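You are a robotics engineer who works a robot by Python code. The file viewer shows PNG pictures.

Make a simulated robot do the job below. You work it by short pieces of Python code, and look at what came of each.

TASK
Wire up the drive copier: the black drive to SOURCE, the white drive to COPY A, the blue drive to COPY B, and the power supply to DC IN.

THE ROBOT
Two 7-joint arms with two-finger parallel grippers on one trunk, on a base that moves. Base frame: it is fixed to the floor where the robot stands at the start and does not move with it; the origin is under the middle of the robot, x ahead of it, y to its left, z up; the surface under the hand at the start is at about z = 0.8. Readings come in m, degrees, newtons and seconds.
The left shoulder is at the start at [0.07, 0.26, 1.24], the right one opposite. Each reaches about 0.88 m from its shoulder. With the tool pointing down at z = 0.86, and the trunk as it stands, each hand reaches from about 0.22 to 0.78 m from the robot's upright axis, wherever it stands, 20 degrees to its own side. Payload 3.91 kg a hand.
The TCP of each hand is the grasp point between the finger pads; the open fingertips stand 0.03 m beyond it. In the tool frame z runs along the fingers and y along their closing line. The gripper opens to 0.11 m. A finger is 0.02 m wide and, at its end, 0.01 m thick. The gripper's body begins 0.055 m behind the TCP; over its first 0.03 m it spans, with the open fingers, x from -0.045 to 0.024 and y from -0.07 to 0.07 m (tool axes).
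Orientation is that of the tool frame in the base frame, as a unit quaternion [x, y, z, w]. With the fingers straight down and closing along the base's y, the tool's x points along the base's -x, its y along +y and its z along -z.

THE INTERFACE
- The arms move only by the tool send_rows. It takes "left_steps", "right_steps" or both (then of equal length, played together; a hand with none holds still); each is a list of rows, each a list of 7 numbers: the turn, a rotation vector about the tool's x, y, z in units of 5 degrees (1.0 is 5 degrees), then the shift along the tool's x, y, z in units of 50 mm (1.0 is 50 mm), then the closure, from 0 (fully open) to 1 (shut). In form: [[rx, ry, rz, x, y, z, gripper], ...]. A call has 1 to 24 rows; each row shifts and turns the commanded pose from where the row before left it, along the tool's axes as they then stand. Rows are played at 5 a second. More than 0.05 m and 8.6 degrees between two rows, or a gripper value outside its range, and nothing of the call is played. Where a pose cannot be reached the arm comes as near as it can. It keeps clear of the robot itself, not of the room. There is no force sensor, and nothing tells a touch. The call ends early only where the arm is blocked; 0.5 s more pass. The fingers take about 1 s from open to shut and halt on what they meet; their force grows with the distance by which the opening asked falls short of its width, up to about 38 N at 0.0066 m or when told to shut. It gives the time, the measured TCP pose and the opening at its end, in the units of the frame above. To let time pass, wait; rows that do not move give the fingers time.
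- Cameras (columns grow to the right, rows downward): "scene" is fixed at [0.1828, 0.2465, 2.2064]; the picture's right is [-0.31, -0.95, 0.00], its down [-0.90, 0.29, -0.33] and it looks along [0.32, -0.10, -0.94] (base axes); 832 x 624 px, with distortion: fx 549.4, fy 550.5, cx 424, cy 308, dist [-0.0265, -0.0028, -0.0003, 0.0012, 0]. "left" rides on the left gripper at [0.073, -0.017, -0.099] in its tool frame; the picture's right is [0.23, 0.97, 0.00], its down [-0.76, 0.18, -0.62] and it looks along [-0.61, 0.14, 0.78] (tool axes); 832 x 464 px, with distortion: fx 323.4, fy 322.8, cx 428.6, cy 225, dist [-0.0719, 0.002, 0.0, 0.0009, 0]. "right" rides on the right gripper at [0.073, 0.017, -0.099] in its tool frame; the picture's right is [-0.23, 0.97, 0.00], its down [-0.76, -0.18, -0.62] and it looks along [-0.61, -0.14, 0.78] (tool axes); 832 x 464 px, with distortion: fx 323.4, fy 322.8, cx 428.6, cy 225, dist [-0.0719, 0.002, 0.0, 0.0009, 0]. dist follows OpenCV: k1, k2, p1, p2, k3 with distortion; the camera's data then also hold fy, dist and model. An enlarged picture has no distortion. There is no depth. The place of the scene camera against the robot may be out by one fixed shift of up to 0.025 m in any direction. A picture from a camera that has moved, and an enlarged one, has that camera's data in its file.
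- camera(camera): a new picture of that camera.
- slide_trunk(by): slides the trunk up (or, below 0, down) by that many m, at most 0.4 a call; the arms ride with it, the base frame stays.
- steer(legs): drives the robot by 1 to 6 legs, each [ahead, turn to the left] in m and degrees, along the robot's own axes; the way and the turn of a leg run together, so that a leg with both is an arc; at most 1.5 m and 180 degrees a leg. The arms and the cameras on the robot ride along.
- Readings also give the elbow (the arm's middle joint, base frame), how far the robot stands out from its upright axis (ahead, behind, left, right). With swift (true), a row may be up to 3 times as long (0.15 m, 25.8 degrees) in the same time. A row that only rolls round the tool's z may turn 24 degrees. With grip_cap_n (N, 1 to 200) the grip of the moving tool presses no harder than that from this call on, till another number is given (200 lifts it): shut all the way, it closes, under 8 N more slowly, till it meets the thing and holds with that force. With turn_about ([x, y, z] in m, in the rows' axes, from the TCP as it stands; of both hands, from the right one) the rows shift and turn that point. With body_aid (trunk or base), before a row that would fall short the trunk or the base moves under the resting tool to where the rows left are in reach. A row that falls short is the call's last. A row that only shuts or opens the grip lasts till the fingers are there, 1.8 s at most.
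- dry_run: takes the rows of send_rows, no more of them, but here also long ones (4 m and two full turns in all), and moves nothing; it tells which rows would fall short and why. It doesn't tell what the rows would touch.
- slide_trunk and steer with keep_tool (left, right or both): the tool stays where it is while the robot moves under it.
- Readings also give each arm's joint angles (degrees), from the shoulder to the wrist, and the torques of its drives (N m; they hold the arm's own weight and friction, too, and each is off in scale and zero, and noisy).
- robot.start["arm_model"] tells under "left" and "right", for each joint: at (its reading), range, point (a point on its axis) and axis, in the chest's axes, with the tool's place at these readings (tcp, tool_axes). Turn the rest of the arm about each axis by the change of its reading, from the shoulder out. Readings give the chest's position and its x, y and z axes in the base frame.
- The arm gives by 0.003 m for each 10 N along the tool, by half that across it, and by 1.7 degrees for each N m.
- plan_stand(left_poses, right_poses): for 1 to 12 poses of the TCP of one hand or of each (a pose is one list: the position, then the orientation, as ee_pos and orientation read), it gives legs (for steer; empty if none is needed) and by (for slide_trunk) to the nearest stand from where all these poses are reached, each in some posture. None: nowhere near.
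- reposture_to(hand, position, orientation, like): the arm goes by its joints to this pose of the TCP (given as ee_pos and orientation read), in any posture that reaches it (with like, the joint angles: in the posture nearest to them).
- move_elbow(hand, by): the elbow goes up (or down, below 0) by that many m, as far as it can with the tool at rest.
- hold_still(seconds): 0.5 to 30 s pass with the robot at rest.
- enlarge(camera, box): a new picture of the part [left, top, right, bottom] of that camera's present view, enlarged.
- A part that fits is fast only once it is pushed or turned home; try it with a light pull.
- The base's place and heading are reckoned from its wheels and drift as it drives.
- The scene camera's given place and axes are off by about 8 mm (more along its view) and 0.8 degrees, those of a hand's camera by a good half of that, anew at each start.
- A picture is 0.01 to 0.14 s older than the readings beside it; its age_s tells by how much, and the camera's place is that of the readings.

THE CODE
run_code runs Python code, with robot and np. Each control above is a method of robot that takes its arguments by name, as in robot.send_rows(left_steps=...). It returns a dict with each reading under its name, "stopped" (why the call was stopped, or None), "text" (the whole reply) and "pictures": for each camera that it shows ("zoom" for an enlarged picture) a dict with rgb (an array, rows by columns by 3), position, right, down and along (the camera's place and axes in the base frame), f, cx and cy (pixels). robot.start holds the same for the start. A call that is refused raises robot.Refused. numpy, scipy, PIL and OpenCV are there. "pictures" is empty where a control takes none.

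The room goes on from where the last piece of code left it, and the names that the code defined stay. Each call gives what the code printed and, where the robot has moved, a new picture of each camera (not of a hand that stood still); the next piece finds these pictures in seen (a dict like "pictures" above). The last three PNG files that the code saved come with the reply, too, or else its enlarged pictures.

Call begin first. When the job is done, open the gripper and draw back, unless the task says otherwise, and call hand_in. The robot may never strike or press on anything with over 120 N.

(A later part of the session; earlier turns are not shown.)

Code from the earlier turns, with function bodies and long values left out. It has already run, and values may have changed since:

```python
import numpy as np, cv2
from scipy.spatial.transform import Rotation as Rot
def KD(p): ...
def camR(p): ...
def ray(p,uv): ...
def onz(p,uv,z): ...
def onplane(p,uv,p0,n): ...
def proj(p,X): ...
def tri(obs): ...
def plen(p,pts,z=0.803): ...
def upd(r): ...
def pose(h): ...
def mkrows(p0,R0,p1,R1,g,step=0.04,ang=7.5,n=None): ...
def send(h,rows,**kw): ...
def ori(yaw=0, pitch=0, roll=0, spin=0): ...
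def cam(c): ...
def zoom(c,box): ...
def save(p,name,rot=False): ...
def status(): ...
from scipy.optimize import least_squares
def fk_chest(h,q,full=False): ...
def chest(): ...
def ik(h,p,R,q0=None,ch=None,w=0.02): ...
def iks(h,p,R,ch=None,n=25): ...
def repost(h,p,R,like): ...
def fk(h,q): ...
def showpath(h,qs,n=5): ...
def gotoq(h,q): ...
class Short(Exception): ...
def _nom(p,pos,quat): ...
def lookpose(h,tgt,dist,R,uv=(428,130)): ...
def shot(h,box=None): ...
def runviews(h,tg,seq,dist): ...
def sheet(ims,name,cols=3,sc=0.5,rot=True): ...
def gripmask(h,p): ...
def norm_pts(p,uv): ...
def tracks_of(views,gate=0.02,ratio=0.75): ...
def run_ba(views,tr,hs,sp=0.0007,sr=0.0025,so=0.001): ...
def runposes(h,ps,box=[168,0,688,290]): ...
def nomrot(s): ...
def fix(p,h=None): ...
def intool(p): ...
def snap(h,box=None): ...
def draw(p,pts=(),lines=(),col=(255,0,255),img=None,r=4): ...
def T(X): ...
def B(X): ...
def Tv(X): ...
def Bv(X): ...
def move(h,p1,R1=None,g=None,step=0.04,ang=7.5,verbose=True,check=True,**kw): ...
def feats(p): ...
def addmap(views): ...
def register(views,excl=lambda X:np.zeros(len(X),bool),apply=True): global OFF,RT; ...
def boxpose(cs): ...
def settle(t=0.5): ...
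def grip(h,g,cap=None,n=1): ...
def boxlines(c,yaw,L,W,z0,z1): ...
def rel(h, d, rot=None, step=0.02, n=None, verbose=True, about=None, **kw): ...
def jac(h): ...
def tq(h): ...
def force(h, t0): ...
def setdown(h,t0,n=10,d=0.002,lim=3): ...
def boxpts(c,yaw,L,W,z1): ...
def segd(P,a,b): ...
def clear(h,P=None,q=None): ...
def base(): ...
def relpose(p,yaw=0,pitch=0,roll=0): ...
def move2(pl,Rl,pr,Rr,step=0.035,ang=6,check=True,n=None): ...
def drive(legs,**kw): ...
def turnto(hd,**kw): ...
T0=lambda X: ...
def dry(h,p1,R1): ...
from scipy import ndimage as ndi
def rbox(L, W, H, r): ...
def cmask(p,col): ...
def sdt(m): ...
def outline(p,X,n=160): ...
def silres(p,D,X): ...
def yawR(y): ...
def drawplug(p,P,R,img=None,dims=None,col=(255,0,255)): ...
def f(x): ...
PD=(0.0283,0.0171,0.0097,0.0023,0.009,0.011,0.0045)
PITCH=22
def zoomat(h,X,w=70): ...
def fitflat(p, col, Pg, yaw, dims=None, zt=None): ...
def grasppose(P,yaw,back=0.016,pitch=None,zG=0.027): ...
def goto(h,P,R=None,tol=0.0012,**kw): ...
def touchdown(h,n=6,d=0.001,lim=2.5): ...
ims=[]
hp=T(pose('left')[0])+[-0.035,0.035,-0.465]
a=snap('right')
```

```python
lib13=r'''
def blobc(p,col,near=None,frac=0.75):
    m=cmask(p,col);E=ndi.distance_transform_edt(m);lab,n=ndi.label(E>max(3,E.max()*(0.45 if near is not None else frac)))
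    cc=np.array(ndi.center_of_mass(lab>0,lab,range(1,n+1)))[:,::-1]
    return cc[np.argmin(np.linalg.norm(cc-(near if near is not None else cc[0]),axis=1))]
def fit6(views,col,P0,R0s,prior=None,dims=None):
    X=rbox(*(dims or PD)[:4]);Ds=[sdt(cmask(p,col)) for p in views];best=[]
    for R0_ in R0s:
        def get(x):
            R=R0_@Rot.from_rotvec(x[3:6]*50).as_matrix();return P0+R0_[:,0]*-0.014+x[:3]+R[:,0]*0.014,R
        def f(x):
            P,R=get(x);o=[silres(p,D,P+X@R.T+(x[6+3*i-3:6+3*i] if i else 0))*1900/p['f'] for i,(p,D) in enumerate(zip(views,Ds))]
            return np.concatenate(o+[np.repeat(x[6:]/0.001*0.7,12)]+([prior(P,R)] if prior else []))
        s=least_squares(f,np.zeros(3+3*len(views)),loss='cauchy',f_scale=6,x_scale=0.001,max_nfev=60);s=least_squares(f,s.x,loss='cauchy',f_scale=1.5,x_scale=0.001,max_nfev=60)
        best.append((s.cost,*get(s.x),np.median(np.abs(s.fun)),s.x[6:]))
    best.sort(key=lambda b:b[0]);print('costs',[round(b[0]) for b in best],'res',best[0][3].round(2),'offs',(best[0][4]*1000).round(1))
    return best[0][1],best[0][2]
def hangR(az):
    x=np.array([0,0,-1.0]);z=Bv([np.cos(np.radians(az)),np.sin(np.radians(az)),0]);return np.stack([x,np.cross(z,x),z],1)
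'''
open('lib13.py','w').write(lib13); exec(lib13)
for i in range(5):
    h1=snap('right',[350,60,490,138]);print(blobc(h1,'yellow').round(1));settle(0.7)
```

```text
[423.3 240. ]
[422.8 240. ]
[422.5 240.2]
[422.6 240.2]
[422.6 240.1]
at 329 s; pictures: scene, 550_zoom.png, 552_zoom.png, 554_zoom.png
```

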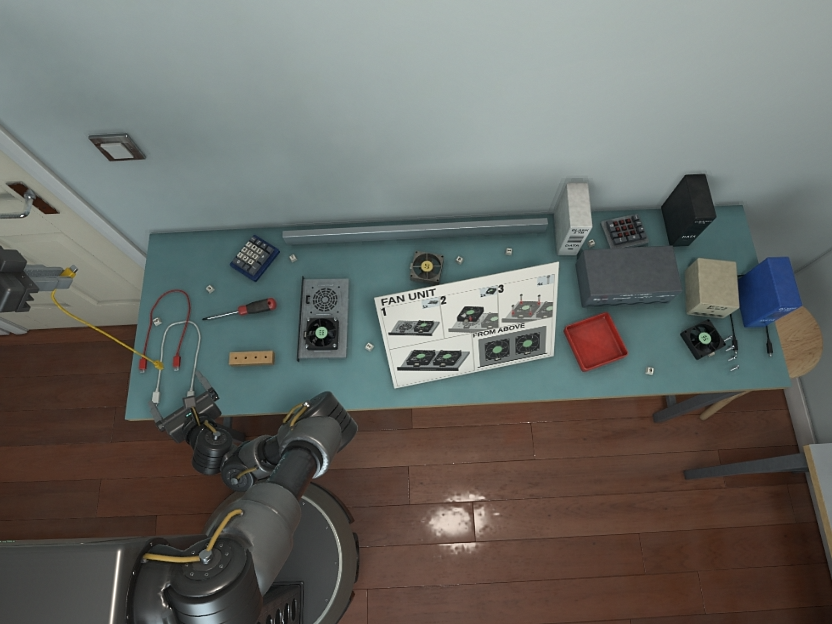

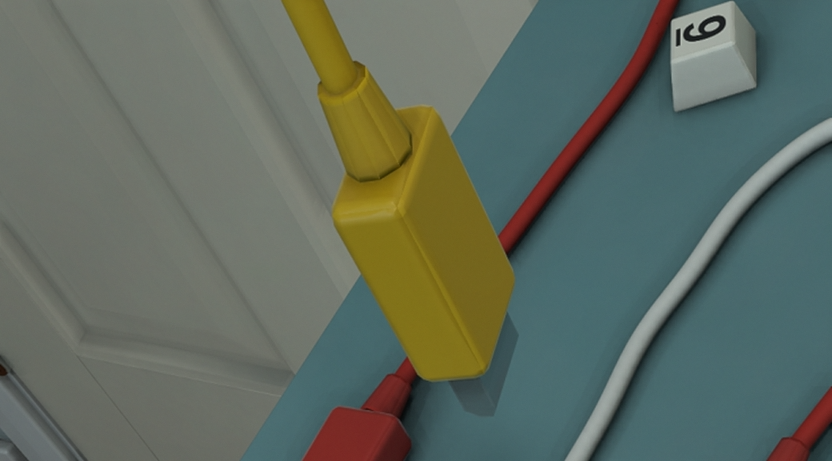

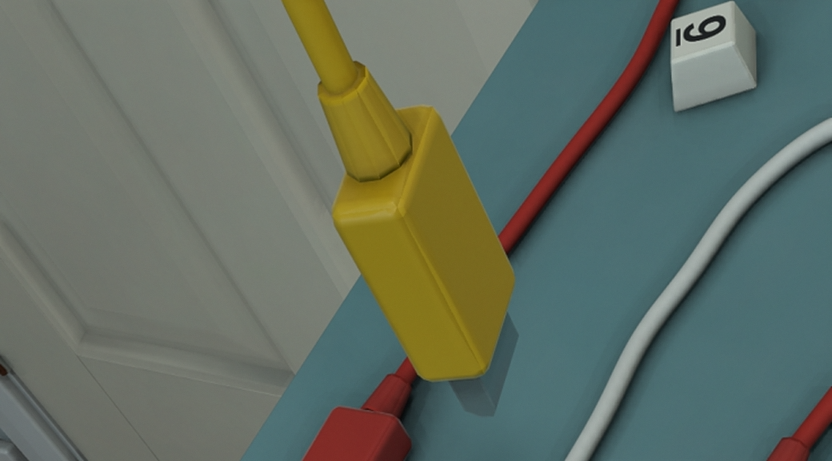

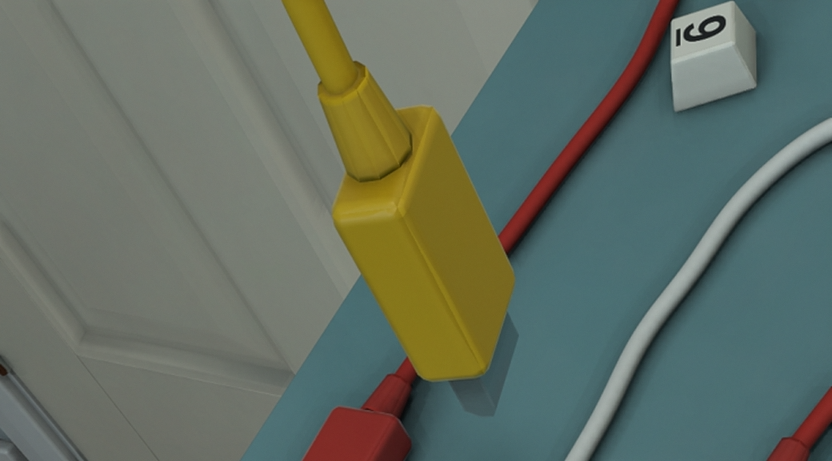

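```python
move('right',B([0.40,0.84,0.94]),ori(70,68,0,-170));settle()
o,v=ray(h1,blobc(h1,'yellow'));Xg=o+v*np.linalg.norm(B(hp)-o)
h2=zoomat('right',Xg,90)
Xc,e=tri([(h1,blobc(h1,'yellow')),(h2,blobc(h2,'yellow'))]);print(T(Xc),e)
P,R_=fit6([h2,h1],'yellow',Xc+[0,0,-0.014],[hangR(a) for a in(0,45,90,135)])
print(T(P),'axis',Tv(R_[:,0]),'normal',Tv(R_[:,2]))
sheet([drawplug(p,P,R_) for p in(h1,h2)],'a.png',cols=2,sc=0.7,rot=False)
```

```text
right at T [0.402  0.8395 0.939 ] err mm [ 2.  -0.5 -1. ] deg [ 0.2 -0.2 -0.2] w 0.1079 q [  56   24 -123   86   25    0 -110]
[0.433  0.9421 0.9178] [0.000721320064051399, 0.0007213200640513268]
costs [831, 831, 1243, 1276] res 0.69 offs [ 0.5  0.1 -0.1]
[0.4345 0.9444 0.901 ] axis [ 0.0151  0.0177 -0.9997] normal [-0.2396  0.9708  0.0135]
at 331 s; pictures: scene, right, a.png
```

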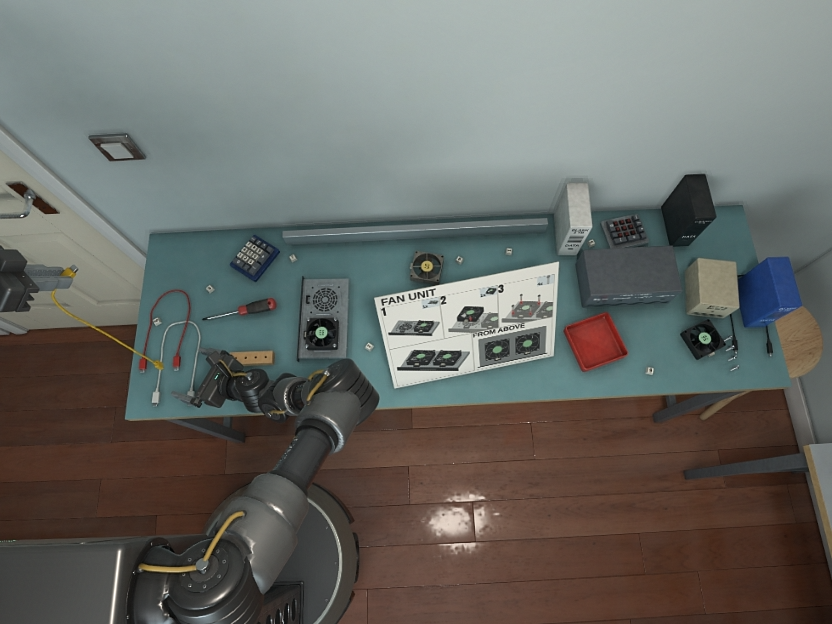

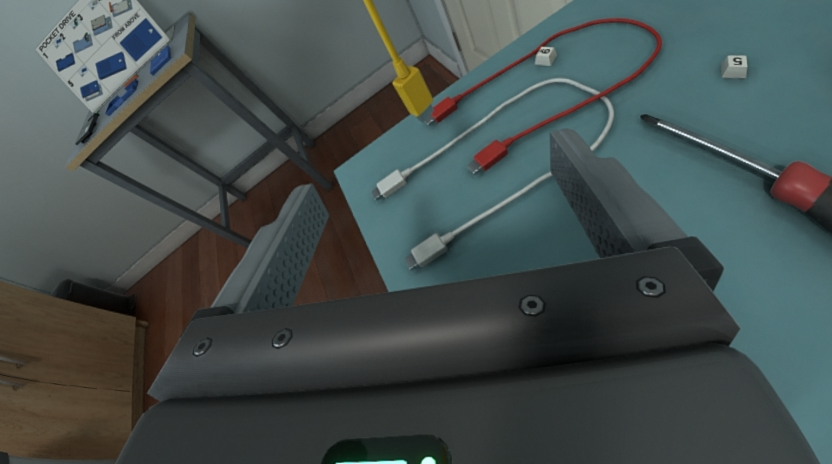

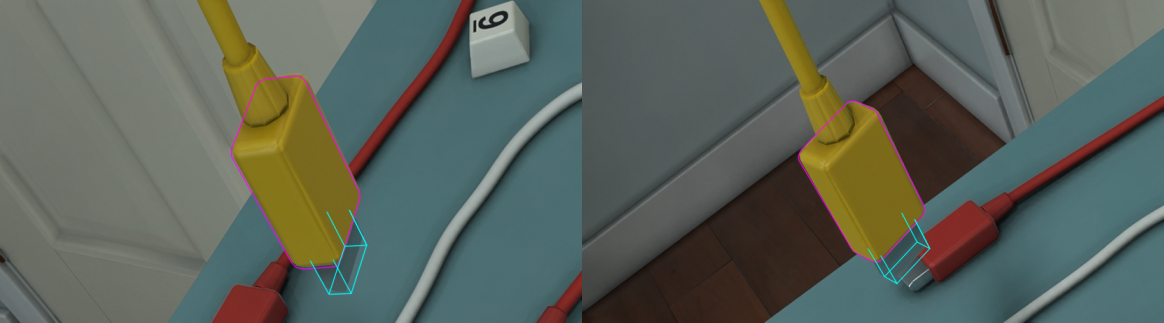

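```python
rel('left',[0,0,0],rot=[0,0,-38],about=P,n=16);settle(3)
Xg=P+[0,0,0.014]
h1=zoomat('right',Xg,90)
move('right',B([0.395,0.875,0.93]),ori(60,68,0,-180));settle()
h2=zoomat('right',Xg,90)
Xc,e=tri([(h1,blobc(h1,'yellow')),(h2,blobc(h2,'yellow'))]);print(T(Xc),e)
P,R_=fit6([h2,h1],'yellow',Xc+[0,0,-0.014],[hangR(a) for a in(45,90)])
print(T(P),'axis',Tv(R_[:,0]),'normal',Tv(R_[:,2]))
sheet([drawplug(p,P,R_) for p in(h1,h2)],'a.png',cols=2,sc=0.7,rot=False)
```

```text
left at T [0.4465 0.9038 1.3703] moved mm [-22.4 -17.2  -0.7] w 0.0156
right at T [0.3935 0.8762 0.9302] err mm [-1.5  1.2  0.2] deg [-0.4  0.3  0. ] w 0.1079 q [  52   19 -122   87   30  -14 -120]
[0.4971 1.3591 0.6247] [0.0003952578455123159, 0.000395257845512431]
costs [886, 1222] res 2.47 offs [ 7.2  0.  13.6]
[0.5261 1.403  0.5164] axis [-0.4041 -0.6819  0.6097] normal [ 0.0176 -0.6722 -0.7402]
at 339 s; pictures: scene, right, left, a.png
```

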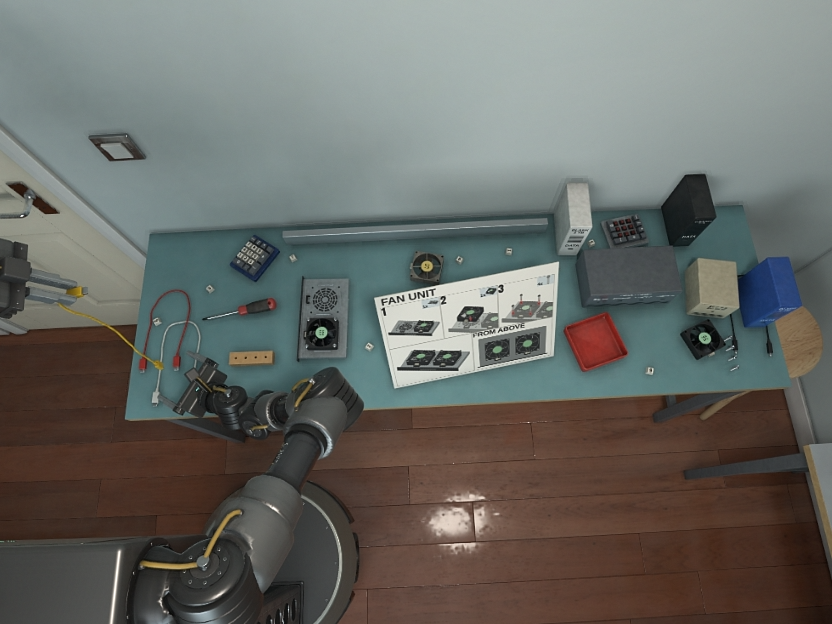

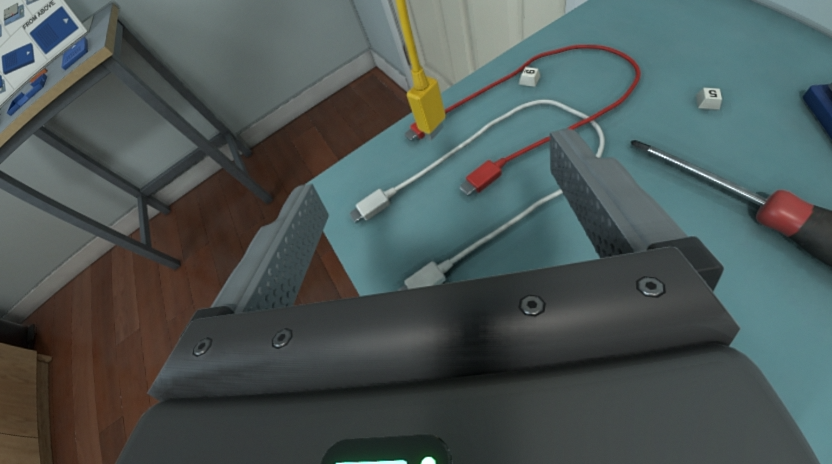

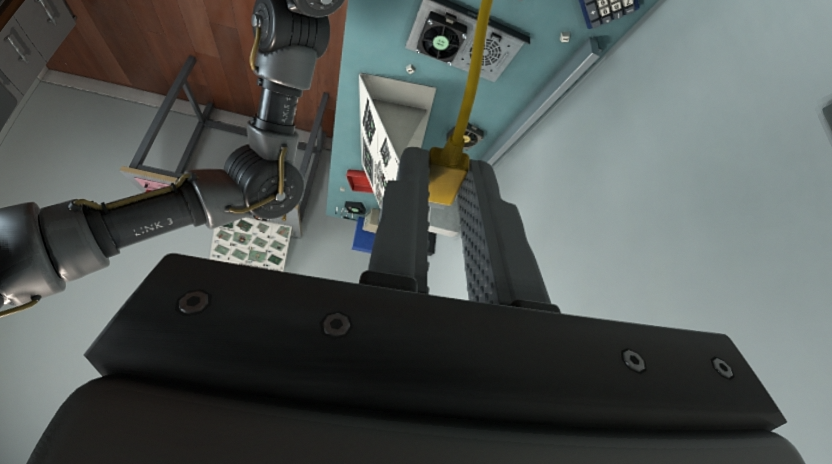

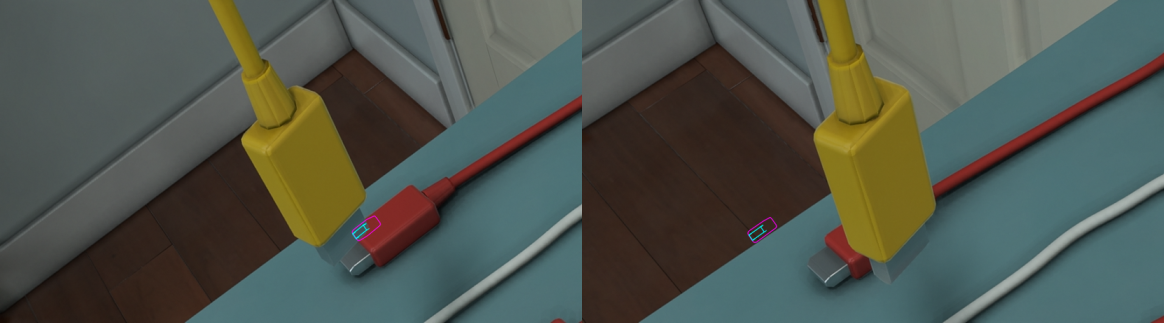

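```python
lib14=r'''
def cmask(p,col):
    a=cv2.GaussianBlur(p['rgb'].astype(np.float32),(0,0),0.8);R,G,Bl=a[...,0],a[...,1],a[...,2];s=R+G+Bl+1e-3
    if col=='yellow': m=((R-Bl)/s>0.16)&((G-Bl)/s>0.17)
    elif col=='red': m=((R-G)/s>0.15)&(np.abs(G-Bl)/s<0.06)
    elif col=='white': m=((G-R)/s<0.045)&(s>150)
    elif col=='black': m=((G-R)/s<0.05)&(s<170)
    return ndi.binary_fill_holes(ndi.binary_opening(m,iterations=1))
def azim(R): n=Tv(R[:,2]);return np.degrees(np.arctan2(n[1],n[0]))%180
'''
open('lib14.py','w').write(lib14); exec(lib14)
Xc,e=tri([(h1,blobc(h1,'yellow')),(h2,blobc(h2,'yellow'))]);print(T(Xc),e)
P,R_=fit6([h2,h1],'yellow',Xc+[0,0,-0.014],[hangR(a) for a in(60,100)])
print(T(P),'axis',Tv(R_[:,0]),azim(R_))
for i in range(2):
    settle(4);h3=zoomat('right',Xg,90);P,R_=fit6([h3],'yellow',P,[R_]);print(T(P),'axis',Tv(R_[:,0]),azim(R_))
save(drawplug(h3,P,R_),'a.png')
```

```text
[0.4347 0.9454 0.916 ] [0.0002569051827496641, 0.0002569051827494815]
costs [226, 632] res 0.66 offs [-0.6 -1.   0.5]
[0.4346 0.9452 0.9007] axis [ 0.0076  0.0204 -0.9998] 104.20240191421463
costs [102] res 0.71 offs []
[0.4347 0.9453 0.9009] axis [ 0.0155  0.024  -0.9996] 104.20055721875833
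costs [102] res 0.7 offs []
[0.4348 0.9453 0.9008] axis [ 0.015   0.0238 -0.9996] 103.95956767381674
at 347 s; pictures: scene, a.png
```

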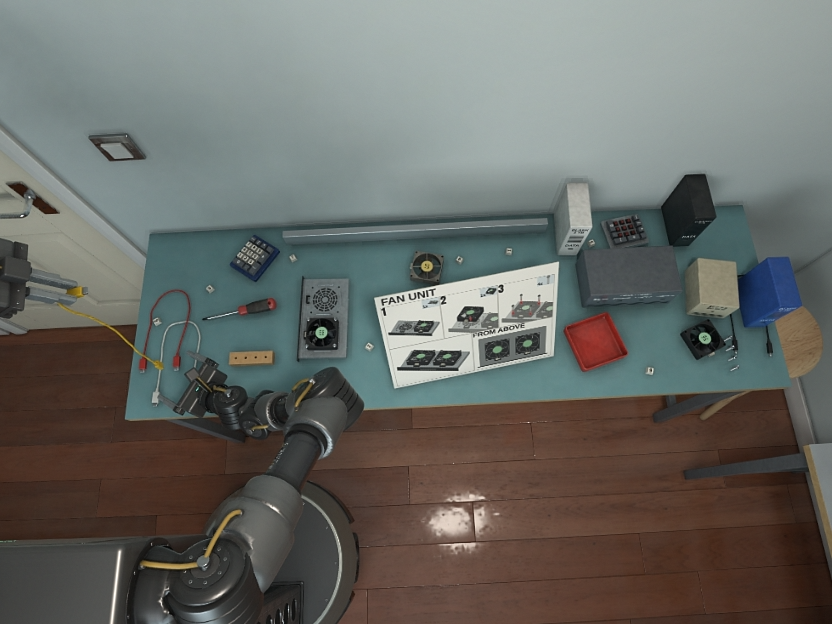

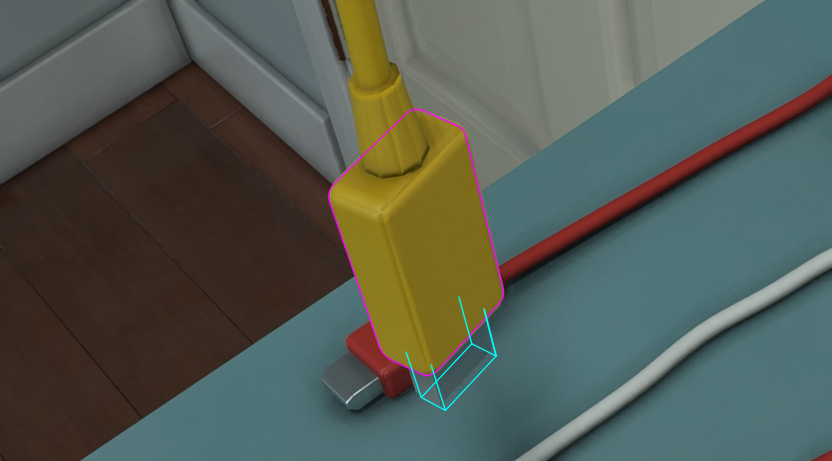

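```python
def catchpose(P,R_,az,back=0.016,zG=0.021,pitch=None):
    pitch=PITCH if pitch is None else pitch
    f=R_[:,0];n=Bv([np.cos(np.radians(az)),np.sin(np.radians(az)),0]);n=n-f*(n@f);n/=np.linalg.norm(n)
    c,s=np.cos(np.radians(pitch)),np.sin(np.radians(pitch));z=n*c+f*s;x=-f*c+n*s;R=np.stack([x,np.cross(z,x),z],1)
    return P-f*back-z*zG,R
for az in(104,95):
    Pc,Rc_=catchpose(P,R_,az)
    print(az,T(Pc),dry('right',Pc-Rc_[:,2]*0.06,Rc_)[:150],[np.round(x,2) for x in ik('right',Pc,Rc_)[:3]],T(ik('right',Pc,Rc_)[3][3]))
```

```text
104 [0.4392 0.9259 0.9242] every row is in reach [array([  55.97,    0.96, -113.61,   38.96,   -2.11,   51.19, -129.75]), np.float64(0.0), np.float64(23.96)] [0.3015 0.604  1.198 ]
95 [0.4361 0.9254 0.9242] every row is in reach [array([  53.94,    6.98, -107.16,   51.57,   -2.98,   36.85, -130.82]), np.float64(0.0), np.float64(29.98)] [0.2954 0.5653 1.1897]
at 347 s; pictures: scene
```

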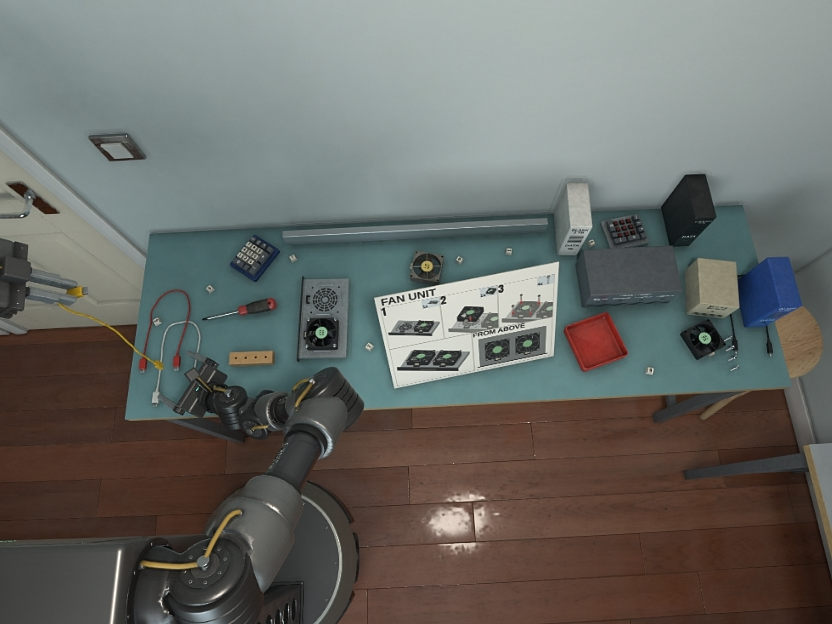

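```python
grip('right',0.62)
Pc,Rc_=catchpose(P,R_,102,zG=0.022,pitch=25)
goto('right',Pc-Rc_[:,2]*0.05,Rc_,step=0.02);print(clear('right'))
h4=zoomat('right',P+[0,0,0.014],90);P,R_=fit6([h4,h3],'yellow',P,[R_]);print(T(P),'axis',Tv(R_[:,0]),azim(R_))
Pc,Rc_=catchpose(P,R_,azim(R_),zG=0.022,pitch=25)
goto('right',Pc,Rc_,step=0.012);settle(1)
h5=zoomat('right',P+[0,0,0.014],90);P5,R5=fit6([h5],'yellow',P,[R_]);save(drawplug(h5,P5,R5),'a.png')
Pt,Rt=h5['ctool'];print('in tool',(Rt.T@(P5-R5[:,0]*0.016-Pt)*1000).round(1),(Rt.T@R5).round(2))
```

```text
right width 0.0417 None
right at T [0.4475 0.881  0.9464] err mm [-0.2  0.5  0.6] w 0.0417 q [  63    8 -126   53   13   44 -116]
{'upper': 258, 'fore': 221, 'wrist': 227, 'body': 341, 'cam': 385}
costs [256] res 0.65 offs [-1.6  1.6  0.4]
[0.4369 0.9448 0.8996] axis [ 0.0001 -0.0005 -1.    ] 104.44773318127567
right at T [0.4425 0.9254 0.9236] err mm [ 0.7 -0.1 -1.3] w 0.0417 q [  60    0 -126   41   10   48 -116]
costs [255] res 1.31 offs []
in tool [-5.5 -3.7 31.1] [[-0.95 -0.02  0.32]
 [ 0.02 -1.    0.01]
 [ 0.32  0.01  0.95]]
at 354 s; pictures: scene, right, a.png
```

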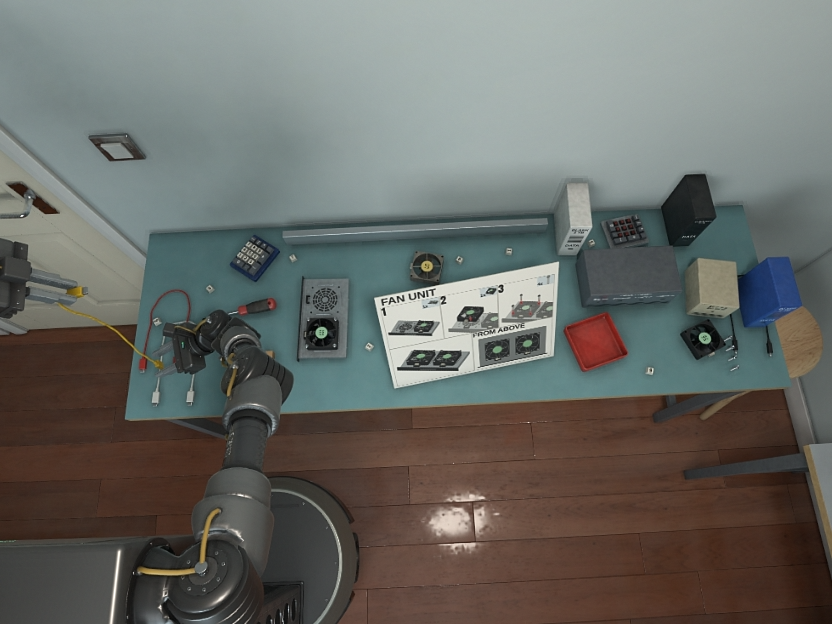

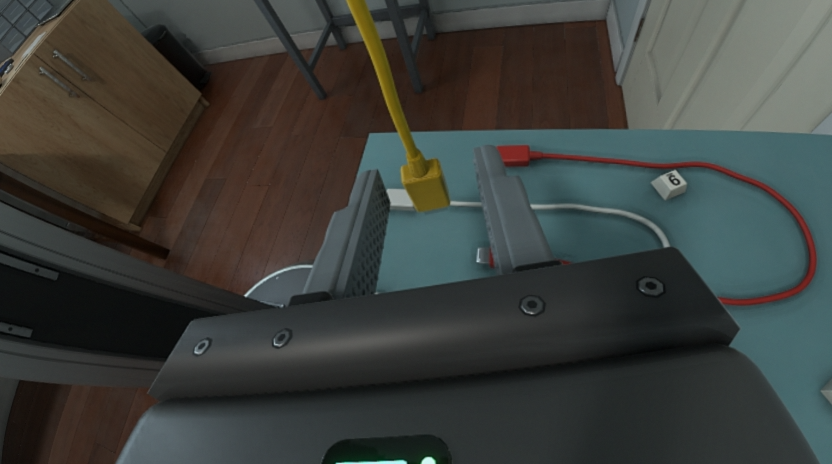

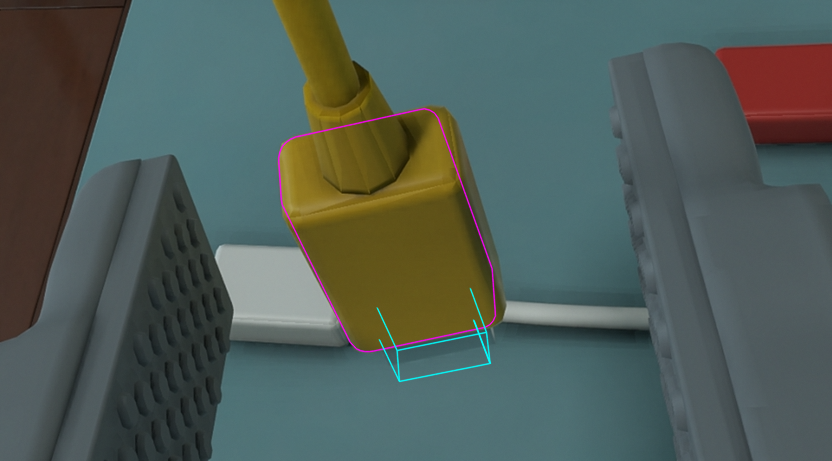

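```python
i0=drawplug(h5,P,R_)
grip('right',0.78);settle();grip('right',0.86);grip('right',1.0);settle()
h6=snap('right',[360,135,500,213]);sheet([i0,h6],'a.png',cols=2,sc=0.7,rot=False)
```

```text
right width 0.0238 None
right width 0.0163 None
right width 0.0161 None
at 358 s; pictures: scene, right, a.png
```

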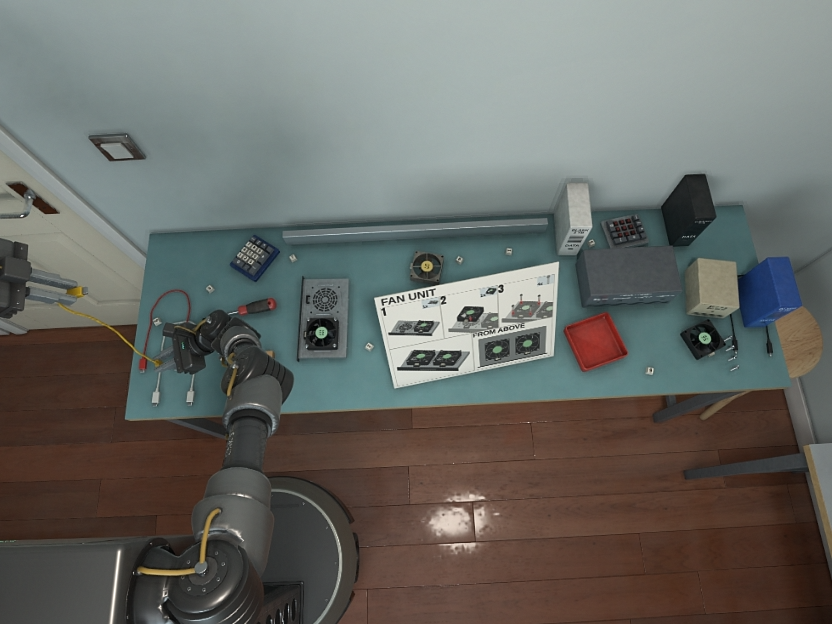

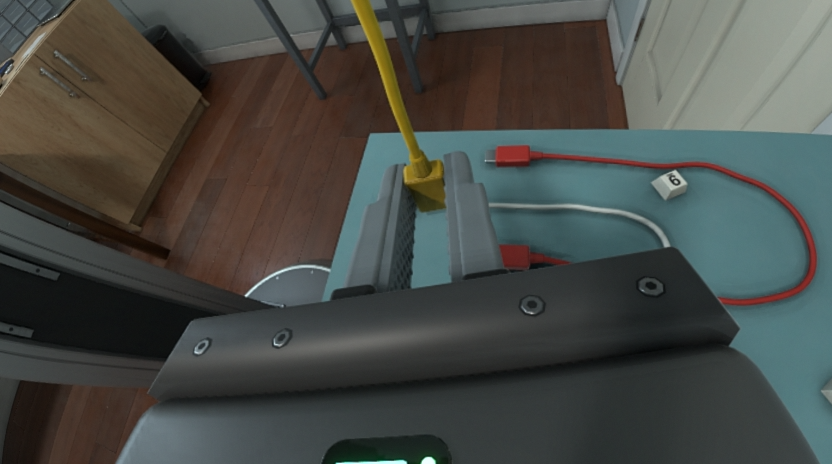

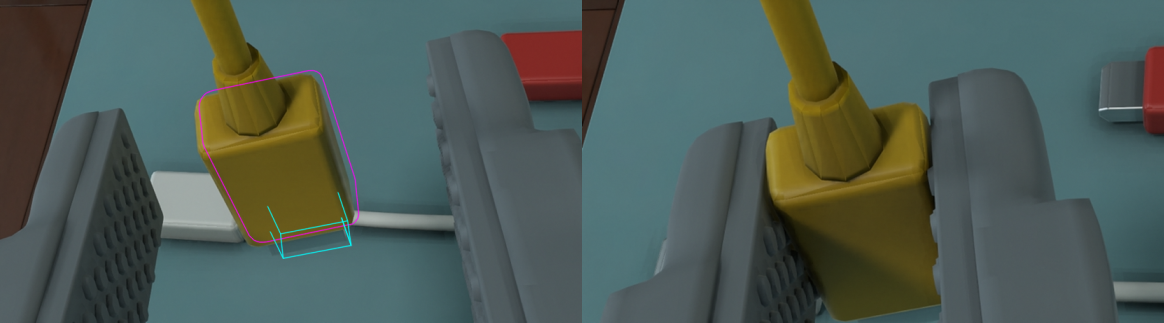

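```python
move('right',B([0.45,0.88,1.02]),ori(104,45,0,180),step=0.02)
move2(B([0.46,1.04,1.22]),ori(-60,22),B([0.47,0.79,1.12]),ori(95,0,0,180),step=0.02,ang=4)
for yw_ in(-150,-240,-330): move('right',B([0.47,0.79,1.12]),ori(yw_,0),ang=7)
status()
```

```text
right at T [0.4518 0.8803 1.0207] err mm [1.8 0.3 0.7] deg [-0.   0.1 -0. ] w 0.0161 q [  84    9 -127   77  -11   25 -114]
left at T [0.4603 1.0407 1.2203] err [0.3 0.7 0.3] w 0.0156 q [ 106   41 -105  112  -60    4  103] elb [0.29 1.33 1.5 ]
right at T [0.4676 0.7906 1.121 ] err [-2.4  0.6  1. ] w 0.0161 q [ 106   -1 -129   87  -52   18  -97] elb [0.36 0.61 1.51]
right at T [0.4699 0.7897 1.1176] err mm [-0.1 -0.3 -2.4] deg [ 0.   0.  -0.1] w 0.0161 q [ 100    2 -117   84  -64   13  -38]
right at T [0.4694 0.7899 1.122 ] err mm [-0.6 -0.1  2. ] deg [ 0.  -0.2  0.2] w 0.0161 q [  99    4 -113   83  -69   11   50]
right at T [0.47   0.7897 1.1198] err mm [-0.  -0.3 -0.2] deg [-0.2 -0.  -0. ] w 0.0161 q [  97    4 -111   83  -70   10  139]
left [0.4601 1.0407 1.22  ] 0.0156 [106.1, 41.3, -105.2, 112.5, -59.8, 4.8, 103.2] elbow [0.2943 1.3298 1.4953]
right [0.47   0.7897 1.1198] 0.0161 [97.3, 3.6, -111.2, 82.7, -70.4, 9.8, 139.0] elbow [0.3703 0.5846 1.4571]
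[0.1417, 0.8324, -14.8] [0.1403, 0.8327, 1.4204] [-0.931, 0.009] [0.593, 0.284, 0.561, 0.329]
at 372 s; pictures: scene, right, left
```

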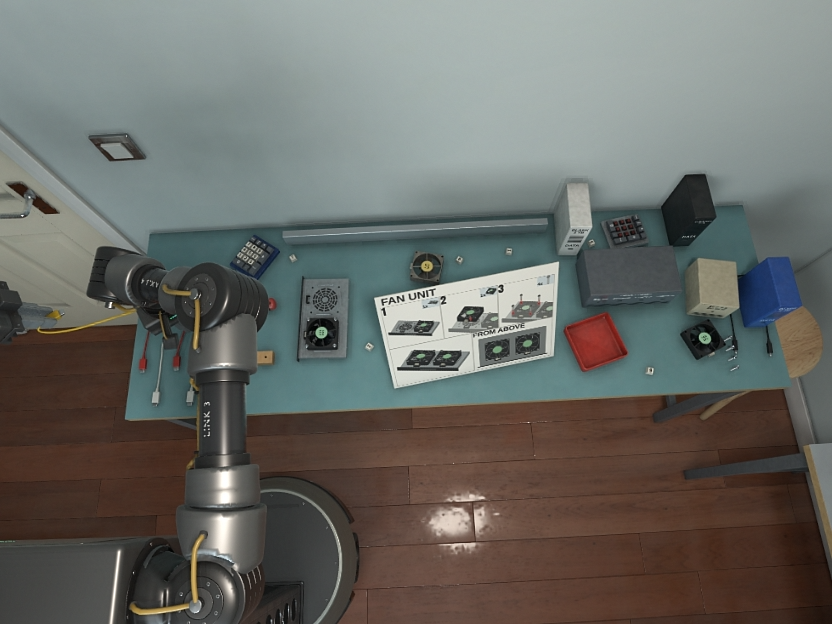

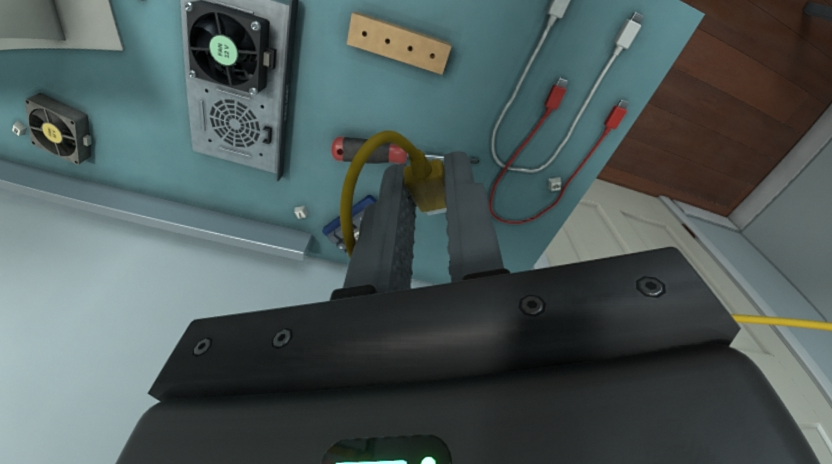

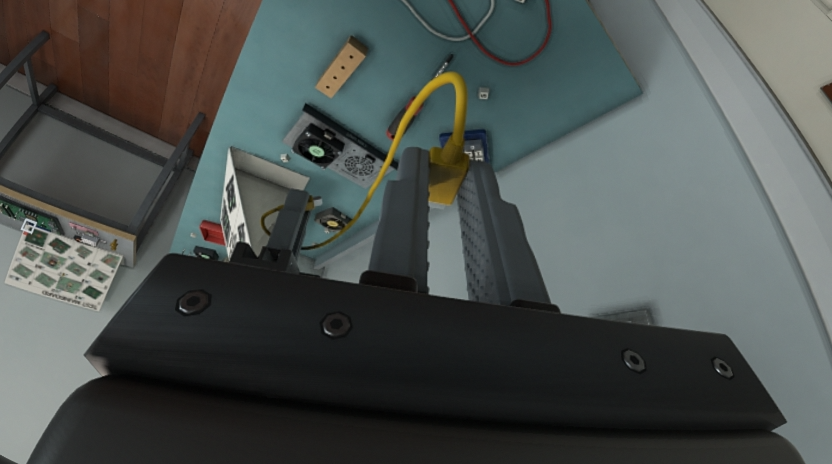

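```python
move2(B([0.46,1.01,1.06]),ori(-60,22),B([0.46,0.79,1.14]),ori(45,-20),step=0.015,ang=3);settle(1)
save(snap('left',[100,60,500,283]),'a.png',True)
```

```text
left at T [0.4608 1.0097 1.0587] err [ 0.8 -0.3 -1.3] w 0.0156 q [  88   35 -111  105  -46  -10   95] elb [0.32 1.3  1.4 ]
right at T [0.4608 0.7901 1.138 ] err [ 0.8  0.1 -2. ] w 0.0161 q [ 103  -14 -131   62  -76   41  113] elb [0.35 0.7  1.48]
at 376 s; pictures: scene, right, left, a.png
```

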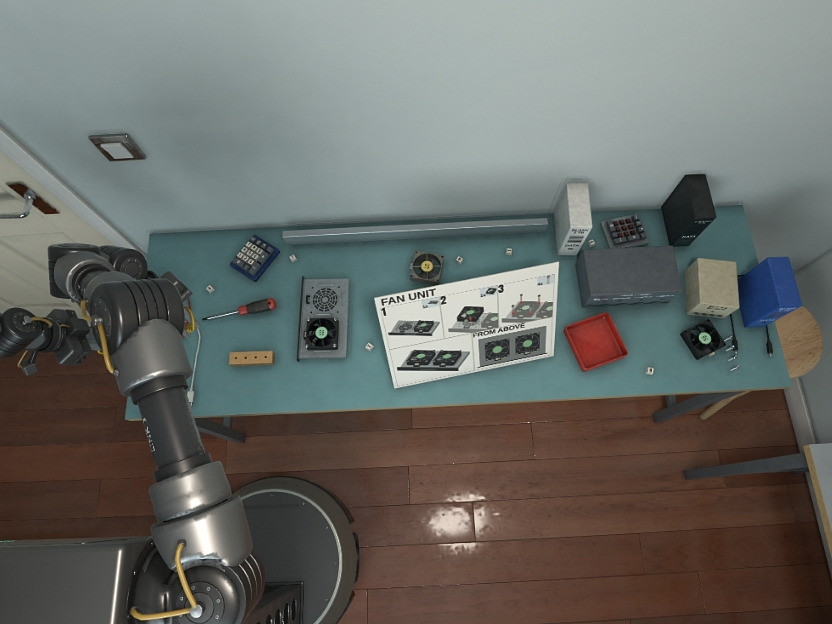

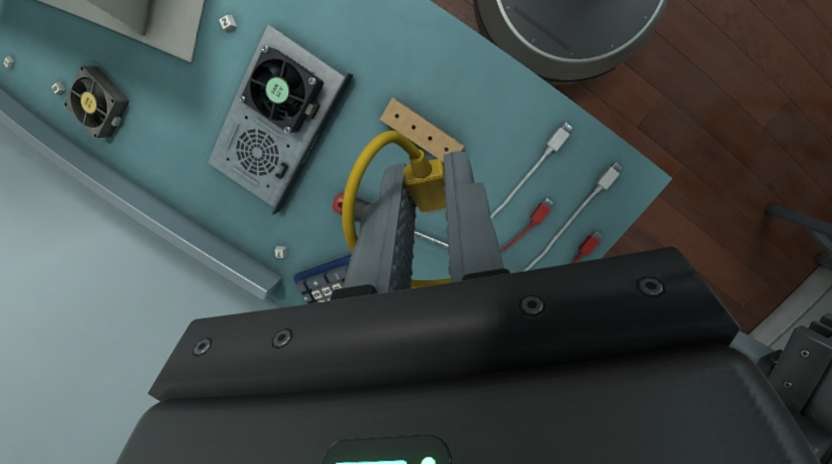

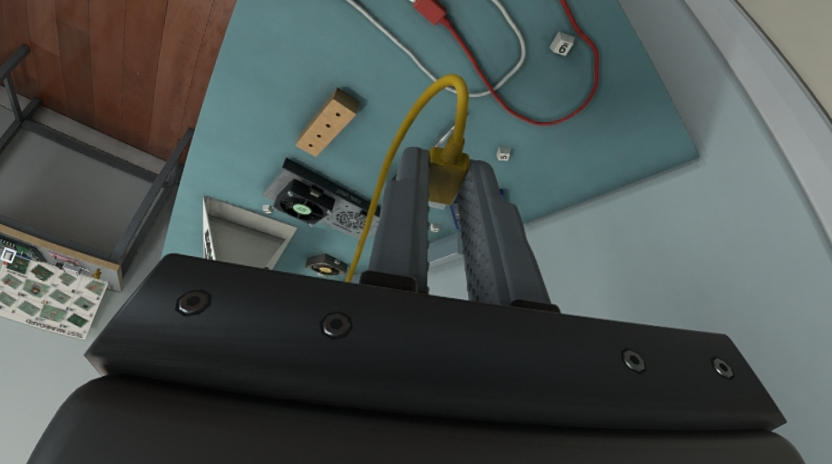

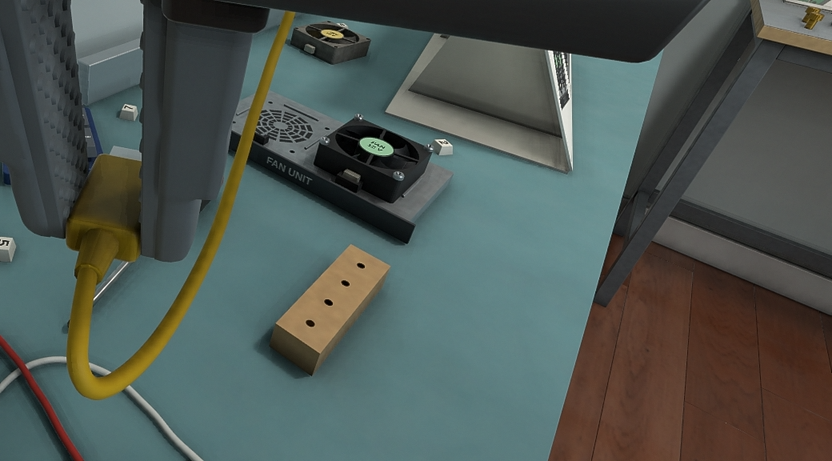

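```python
move2(B([0.46,1.01,1.03]),ori(-30,22),B([0.46,0.80,1.13]),ori(30,0),step=0.015,ang=4)
for yw_ in(120,210,275): move('right',B([0.46,0.80,1.13]),ori(yw_,0),ang=7,verbose=False)
move('right',B([0.45,0.81,1.12]),ori(85,45,0,180),ang=5);settle();status()
```

```text
left at T [0.4591 1.0102 1.0307] err [-0.9  0.2  0.7] w 0.0156 q [  82   32 -109  106  -52  -27  128] elb [0.33 1.28 1.37]
right at T [0.4625 0.7995 1.1307] err [ 2.5 -0.5  0.7] w 0.0161 q [ 101    2 -116   86  -65   13  144] elb [0.37 0.6  1.48]
right at T [0.4478 0.809  1.1226] err mm [-2.2 -1.   2.6] deg [-0.3 -0.3 -0.1] w 0.0161 q [  91   28 -116  102  -21    5 -102]
left [0.4585 1.0099 1.0315] 0.0156 [82.4, 31.6, -109.3, 105.9, -51.8, -26.8, 127.6] elbow [0.3342 1.2748 1.3676]
right [0.4478 0.8085 1.1225] 0.0161 [90.8, 27.9, -116.1, 102.4, -20.8, 5.0, -102.1] elbow [0.3436 0.4305 1.4151]
[0.1417, 0.8324, -14.8] [0.1401, 0.8311, 1.4229] [-0.931, 0.009] [0.576, 0.284, 0.506, 0.488]
at 390 s; pictures: scene, right, left
```

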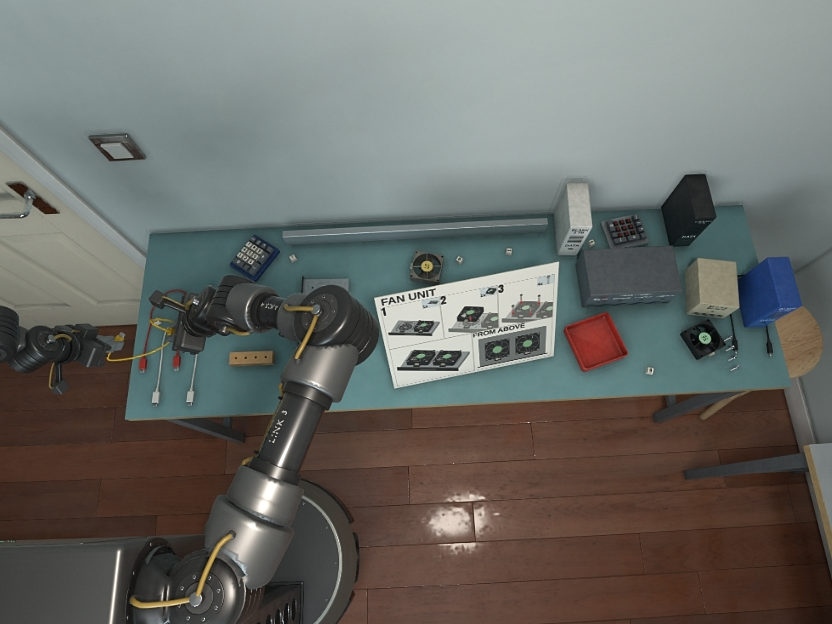

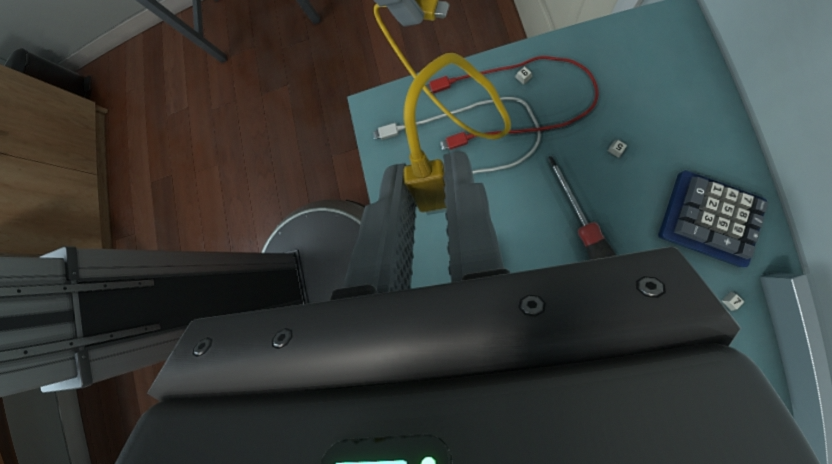

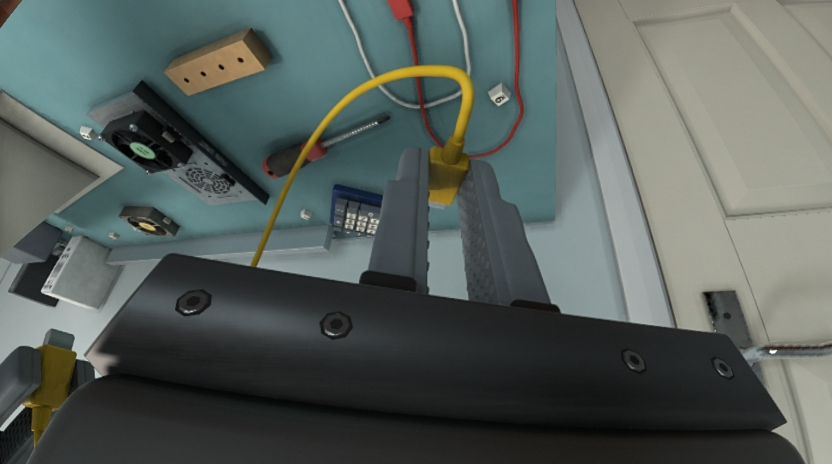

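```python
p,_=pose('right')
move('right',p,ori(85,45,0,270),ang=6);i1=snap('right')
move('right',p,ori(85,45,0,360),ang=6);settle();save(i1,'a.png')
```

```text
right at T [0.4481 0.8096 1.1229] err mm [0.2 1.1 0.4] deg [0.3 0.3 0.2] w 0.0161 q [  83   30 -103  101  -32    4  -16]
right at T [0.4491 0.8093 1.1215] err mm [ 1.2  0.8 -1. ] deg [-0.2  0.1  0.2] w 0.0161 q [ 75  31 -88 101 -44   1  69]
at 398 s; pictures: scene, right, a.png
```

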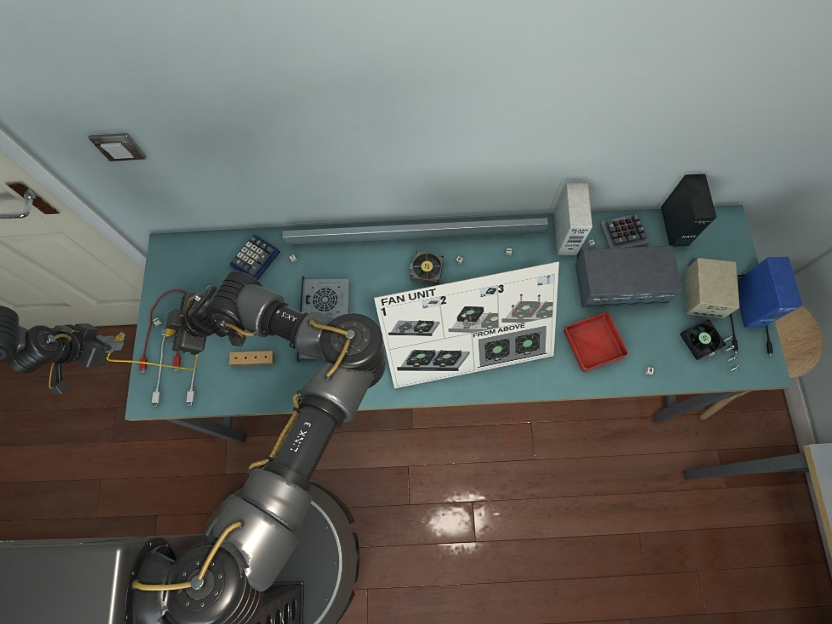

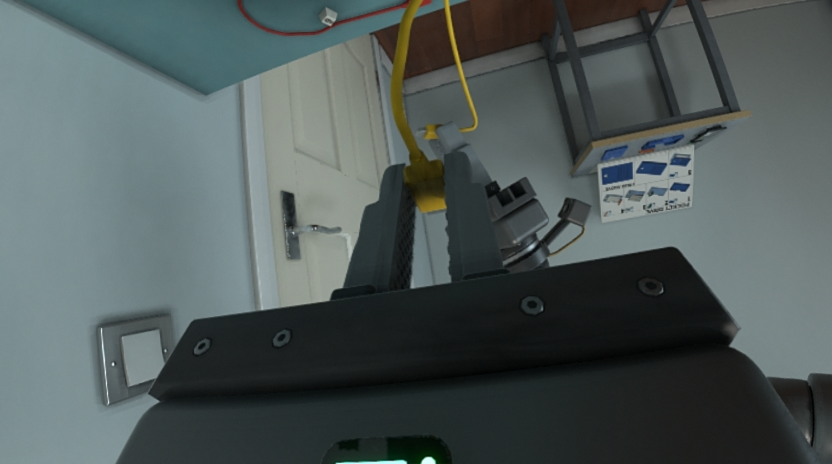

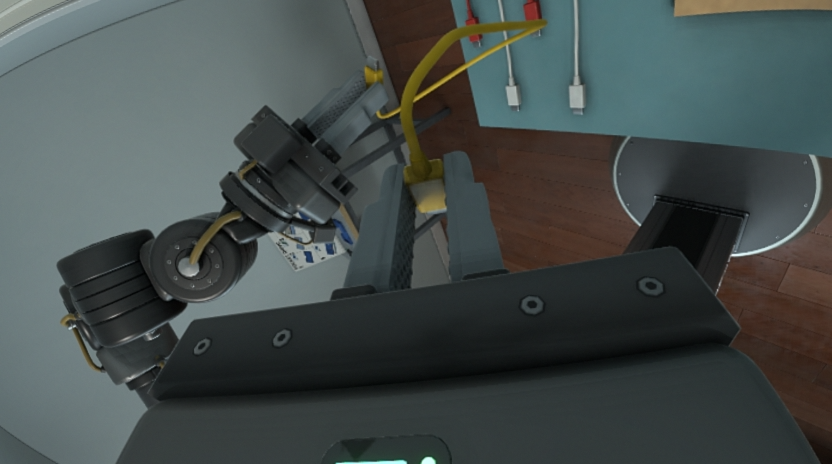

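```python
def G(h,z=0.025): p,R_=pose(h);return p+R_[:,2]*z
move2(B([0.47,0.97,1.04]),ori(-10,22),B([0.45,0.84,1.10]),ori(70,42),step=0.02);settle()
sL=zoomat('right',G('left'),60);oL=snap('left',[380,140,510,212]);sL['other']=oL['ctool']
move2(B([0.45,0.93,1.10]),ori(-70,42),B([0.47,0.80,1.04]),ori(10,25),step=0.02);settle()
sR=zoomat('left',G('right'),60);oR=snap('right',[365,148,495,220]);sR['other']=oR['ctool']
sheet([sL,oL,sR,oR],'a.png',cols=2,sc=0.7,rot=False)
```

```text
left at T [0.4708 0.9692 1.0397] err [ 0.8 -0.8 -0.3] w 0.0156 q [  83   21 -107  102  -64  -31  158] elb [0.36 1.21 1.37]
right at T [0.4489 0.8393 1.0994] err [-1.1 -0.7 -0.6] w 0.0161 q [ 73  26 -90 104 -42 -18  84] elb [0.33 0.44 1.31]
left at T [0.4494 0.9301 1.0988] err [-0.6  0.1 -1.2] w 0.0156 q [  82   38 -106  109  -29  -10   83] elb [0.31 1.31 1.37]
right at T [0.4703 0.8006 1.039 ] err [ 0.3  0.6 -1. ] w 0.0161 q [ 74  10 -93  93 -76 -40 157] elb [0.36 0.54 1.31]
at 403 s; pictures: scene, right, left, a.png
```

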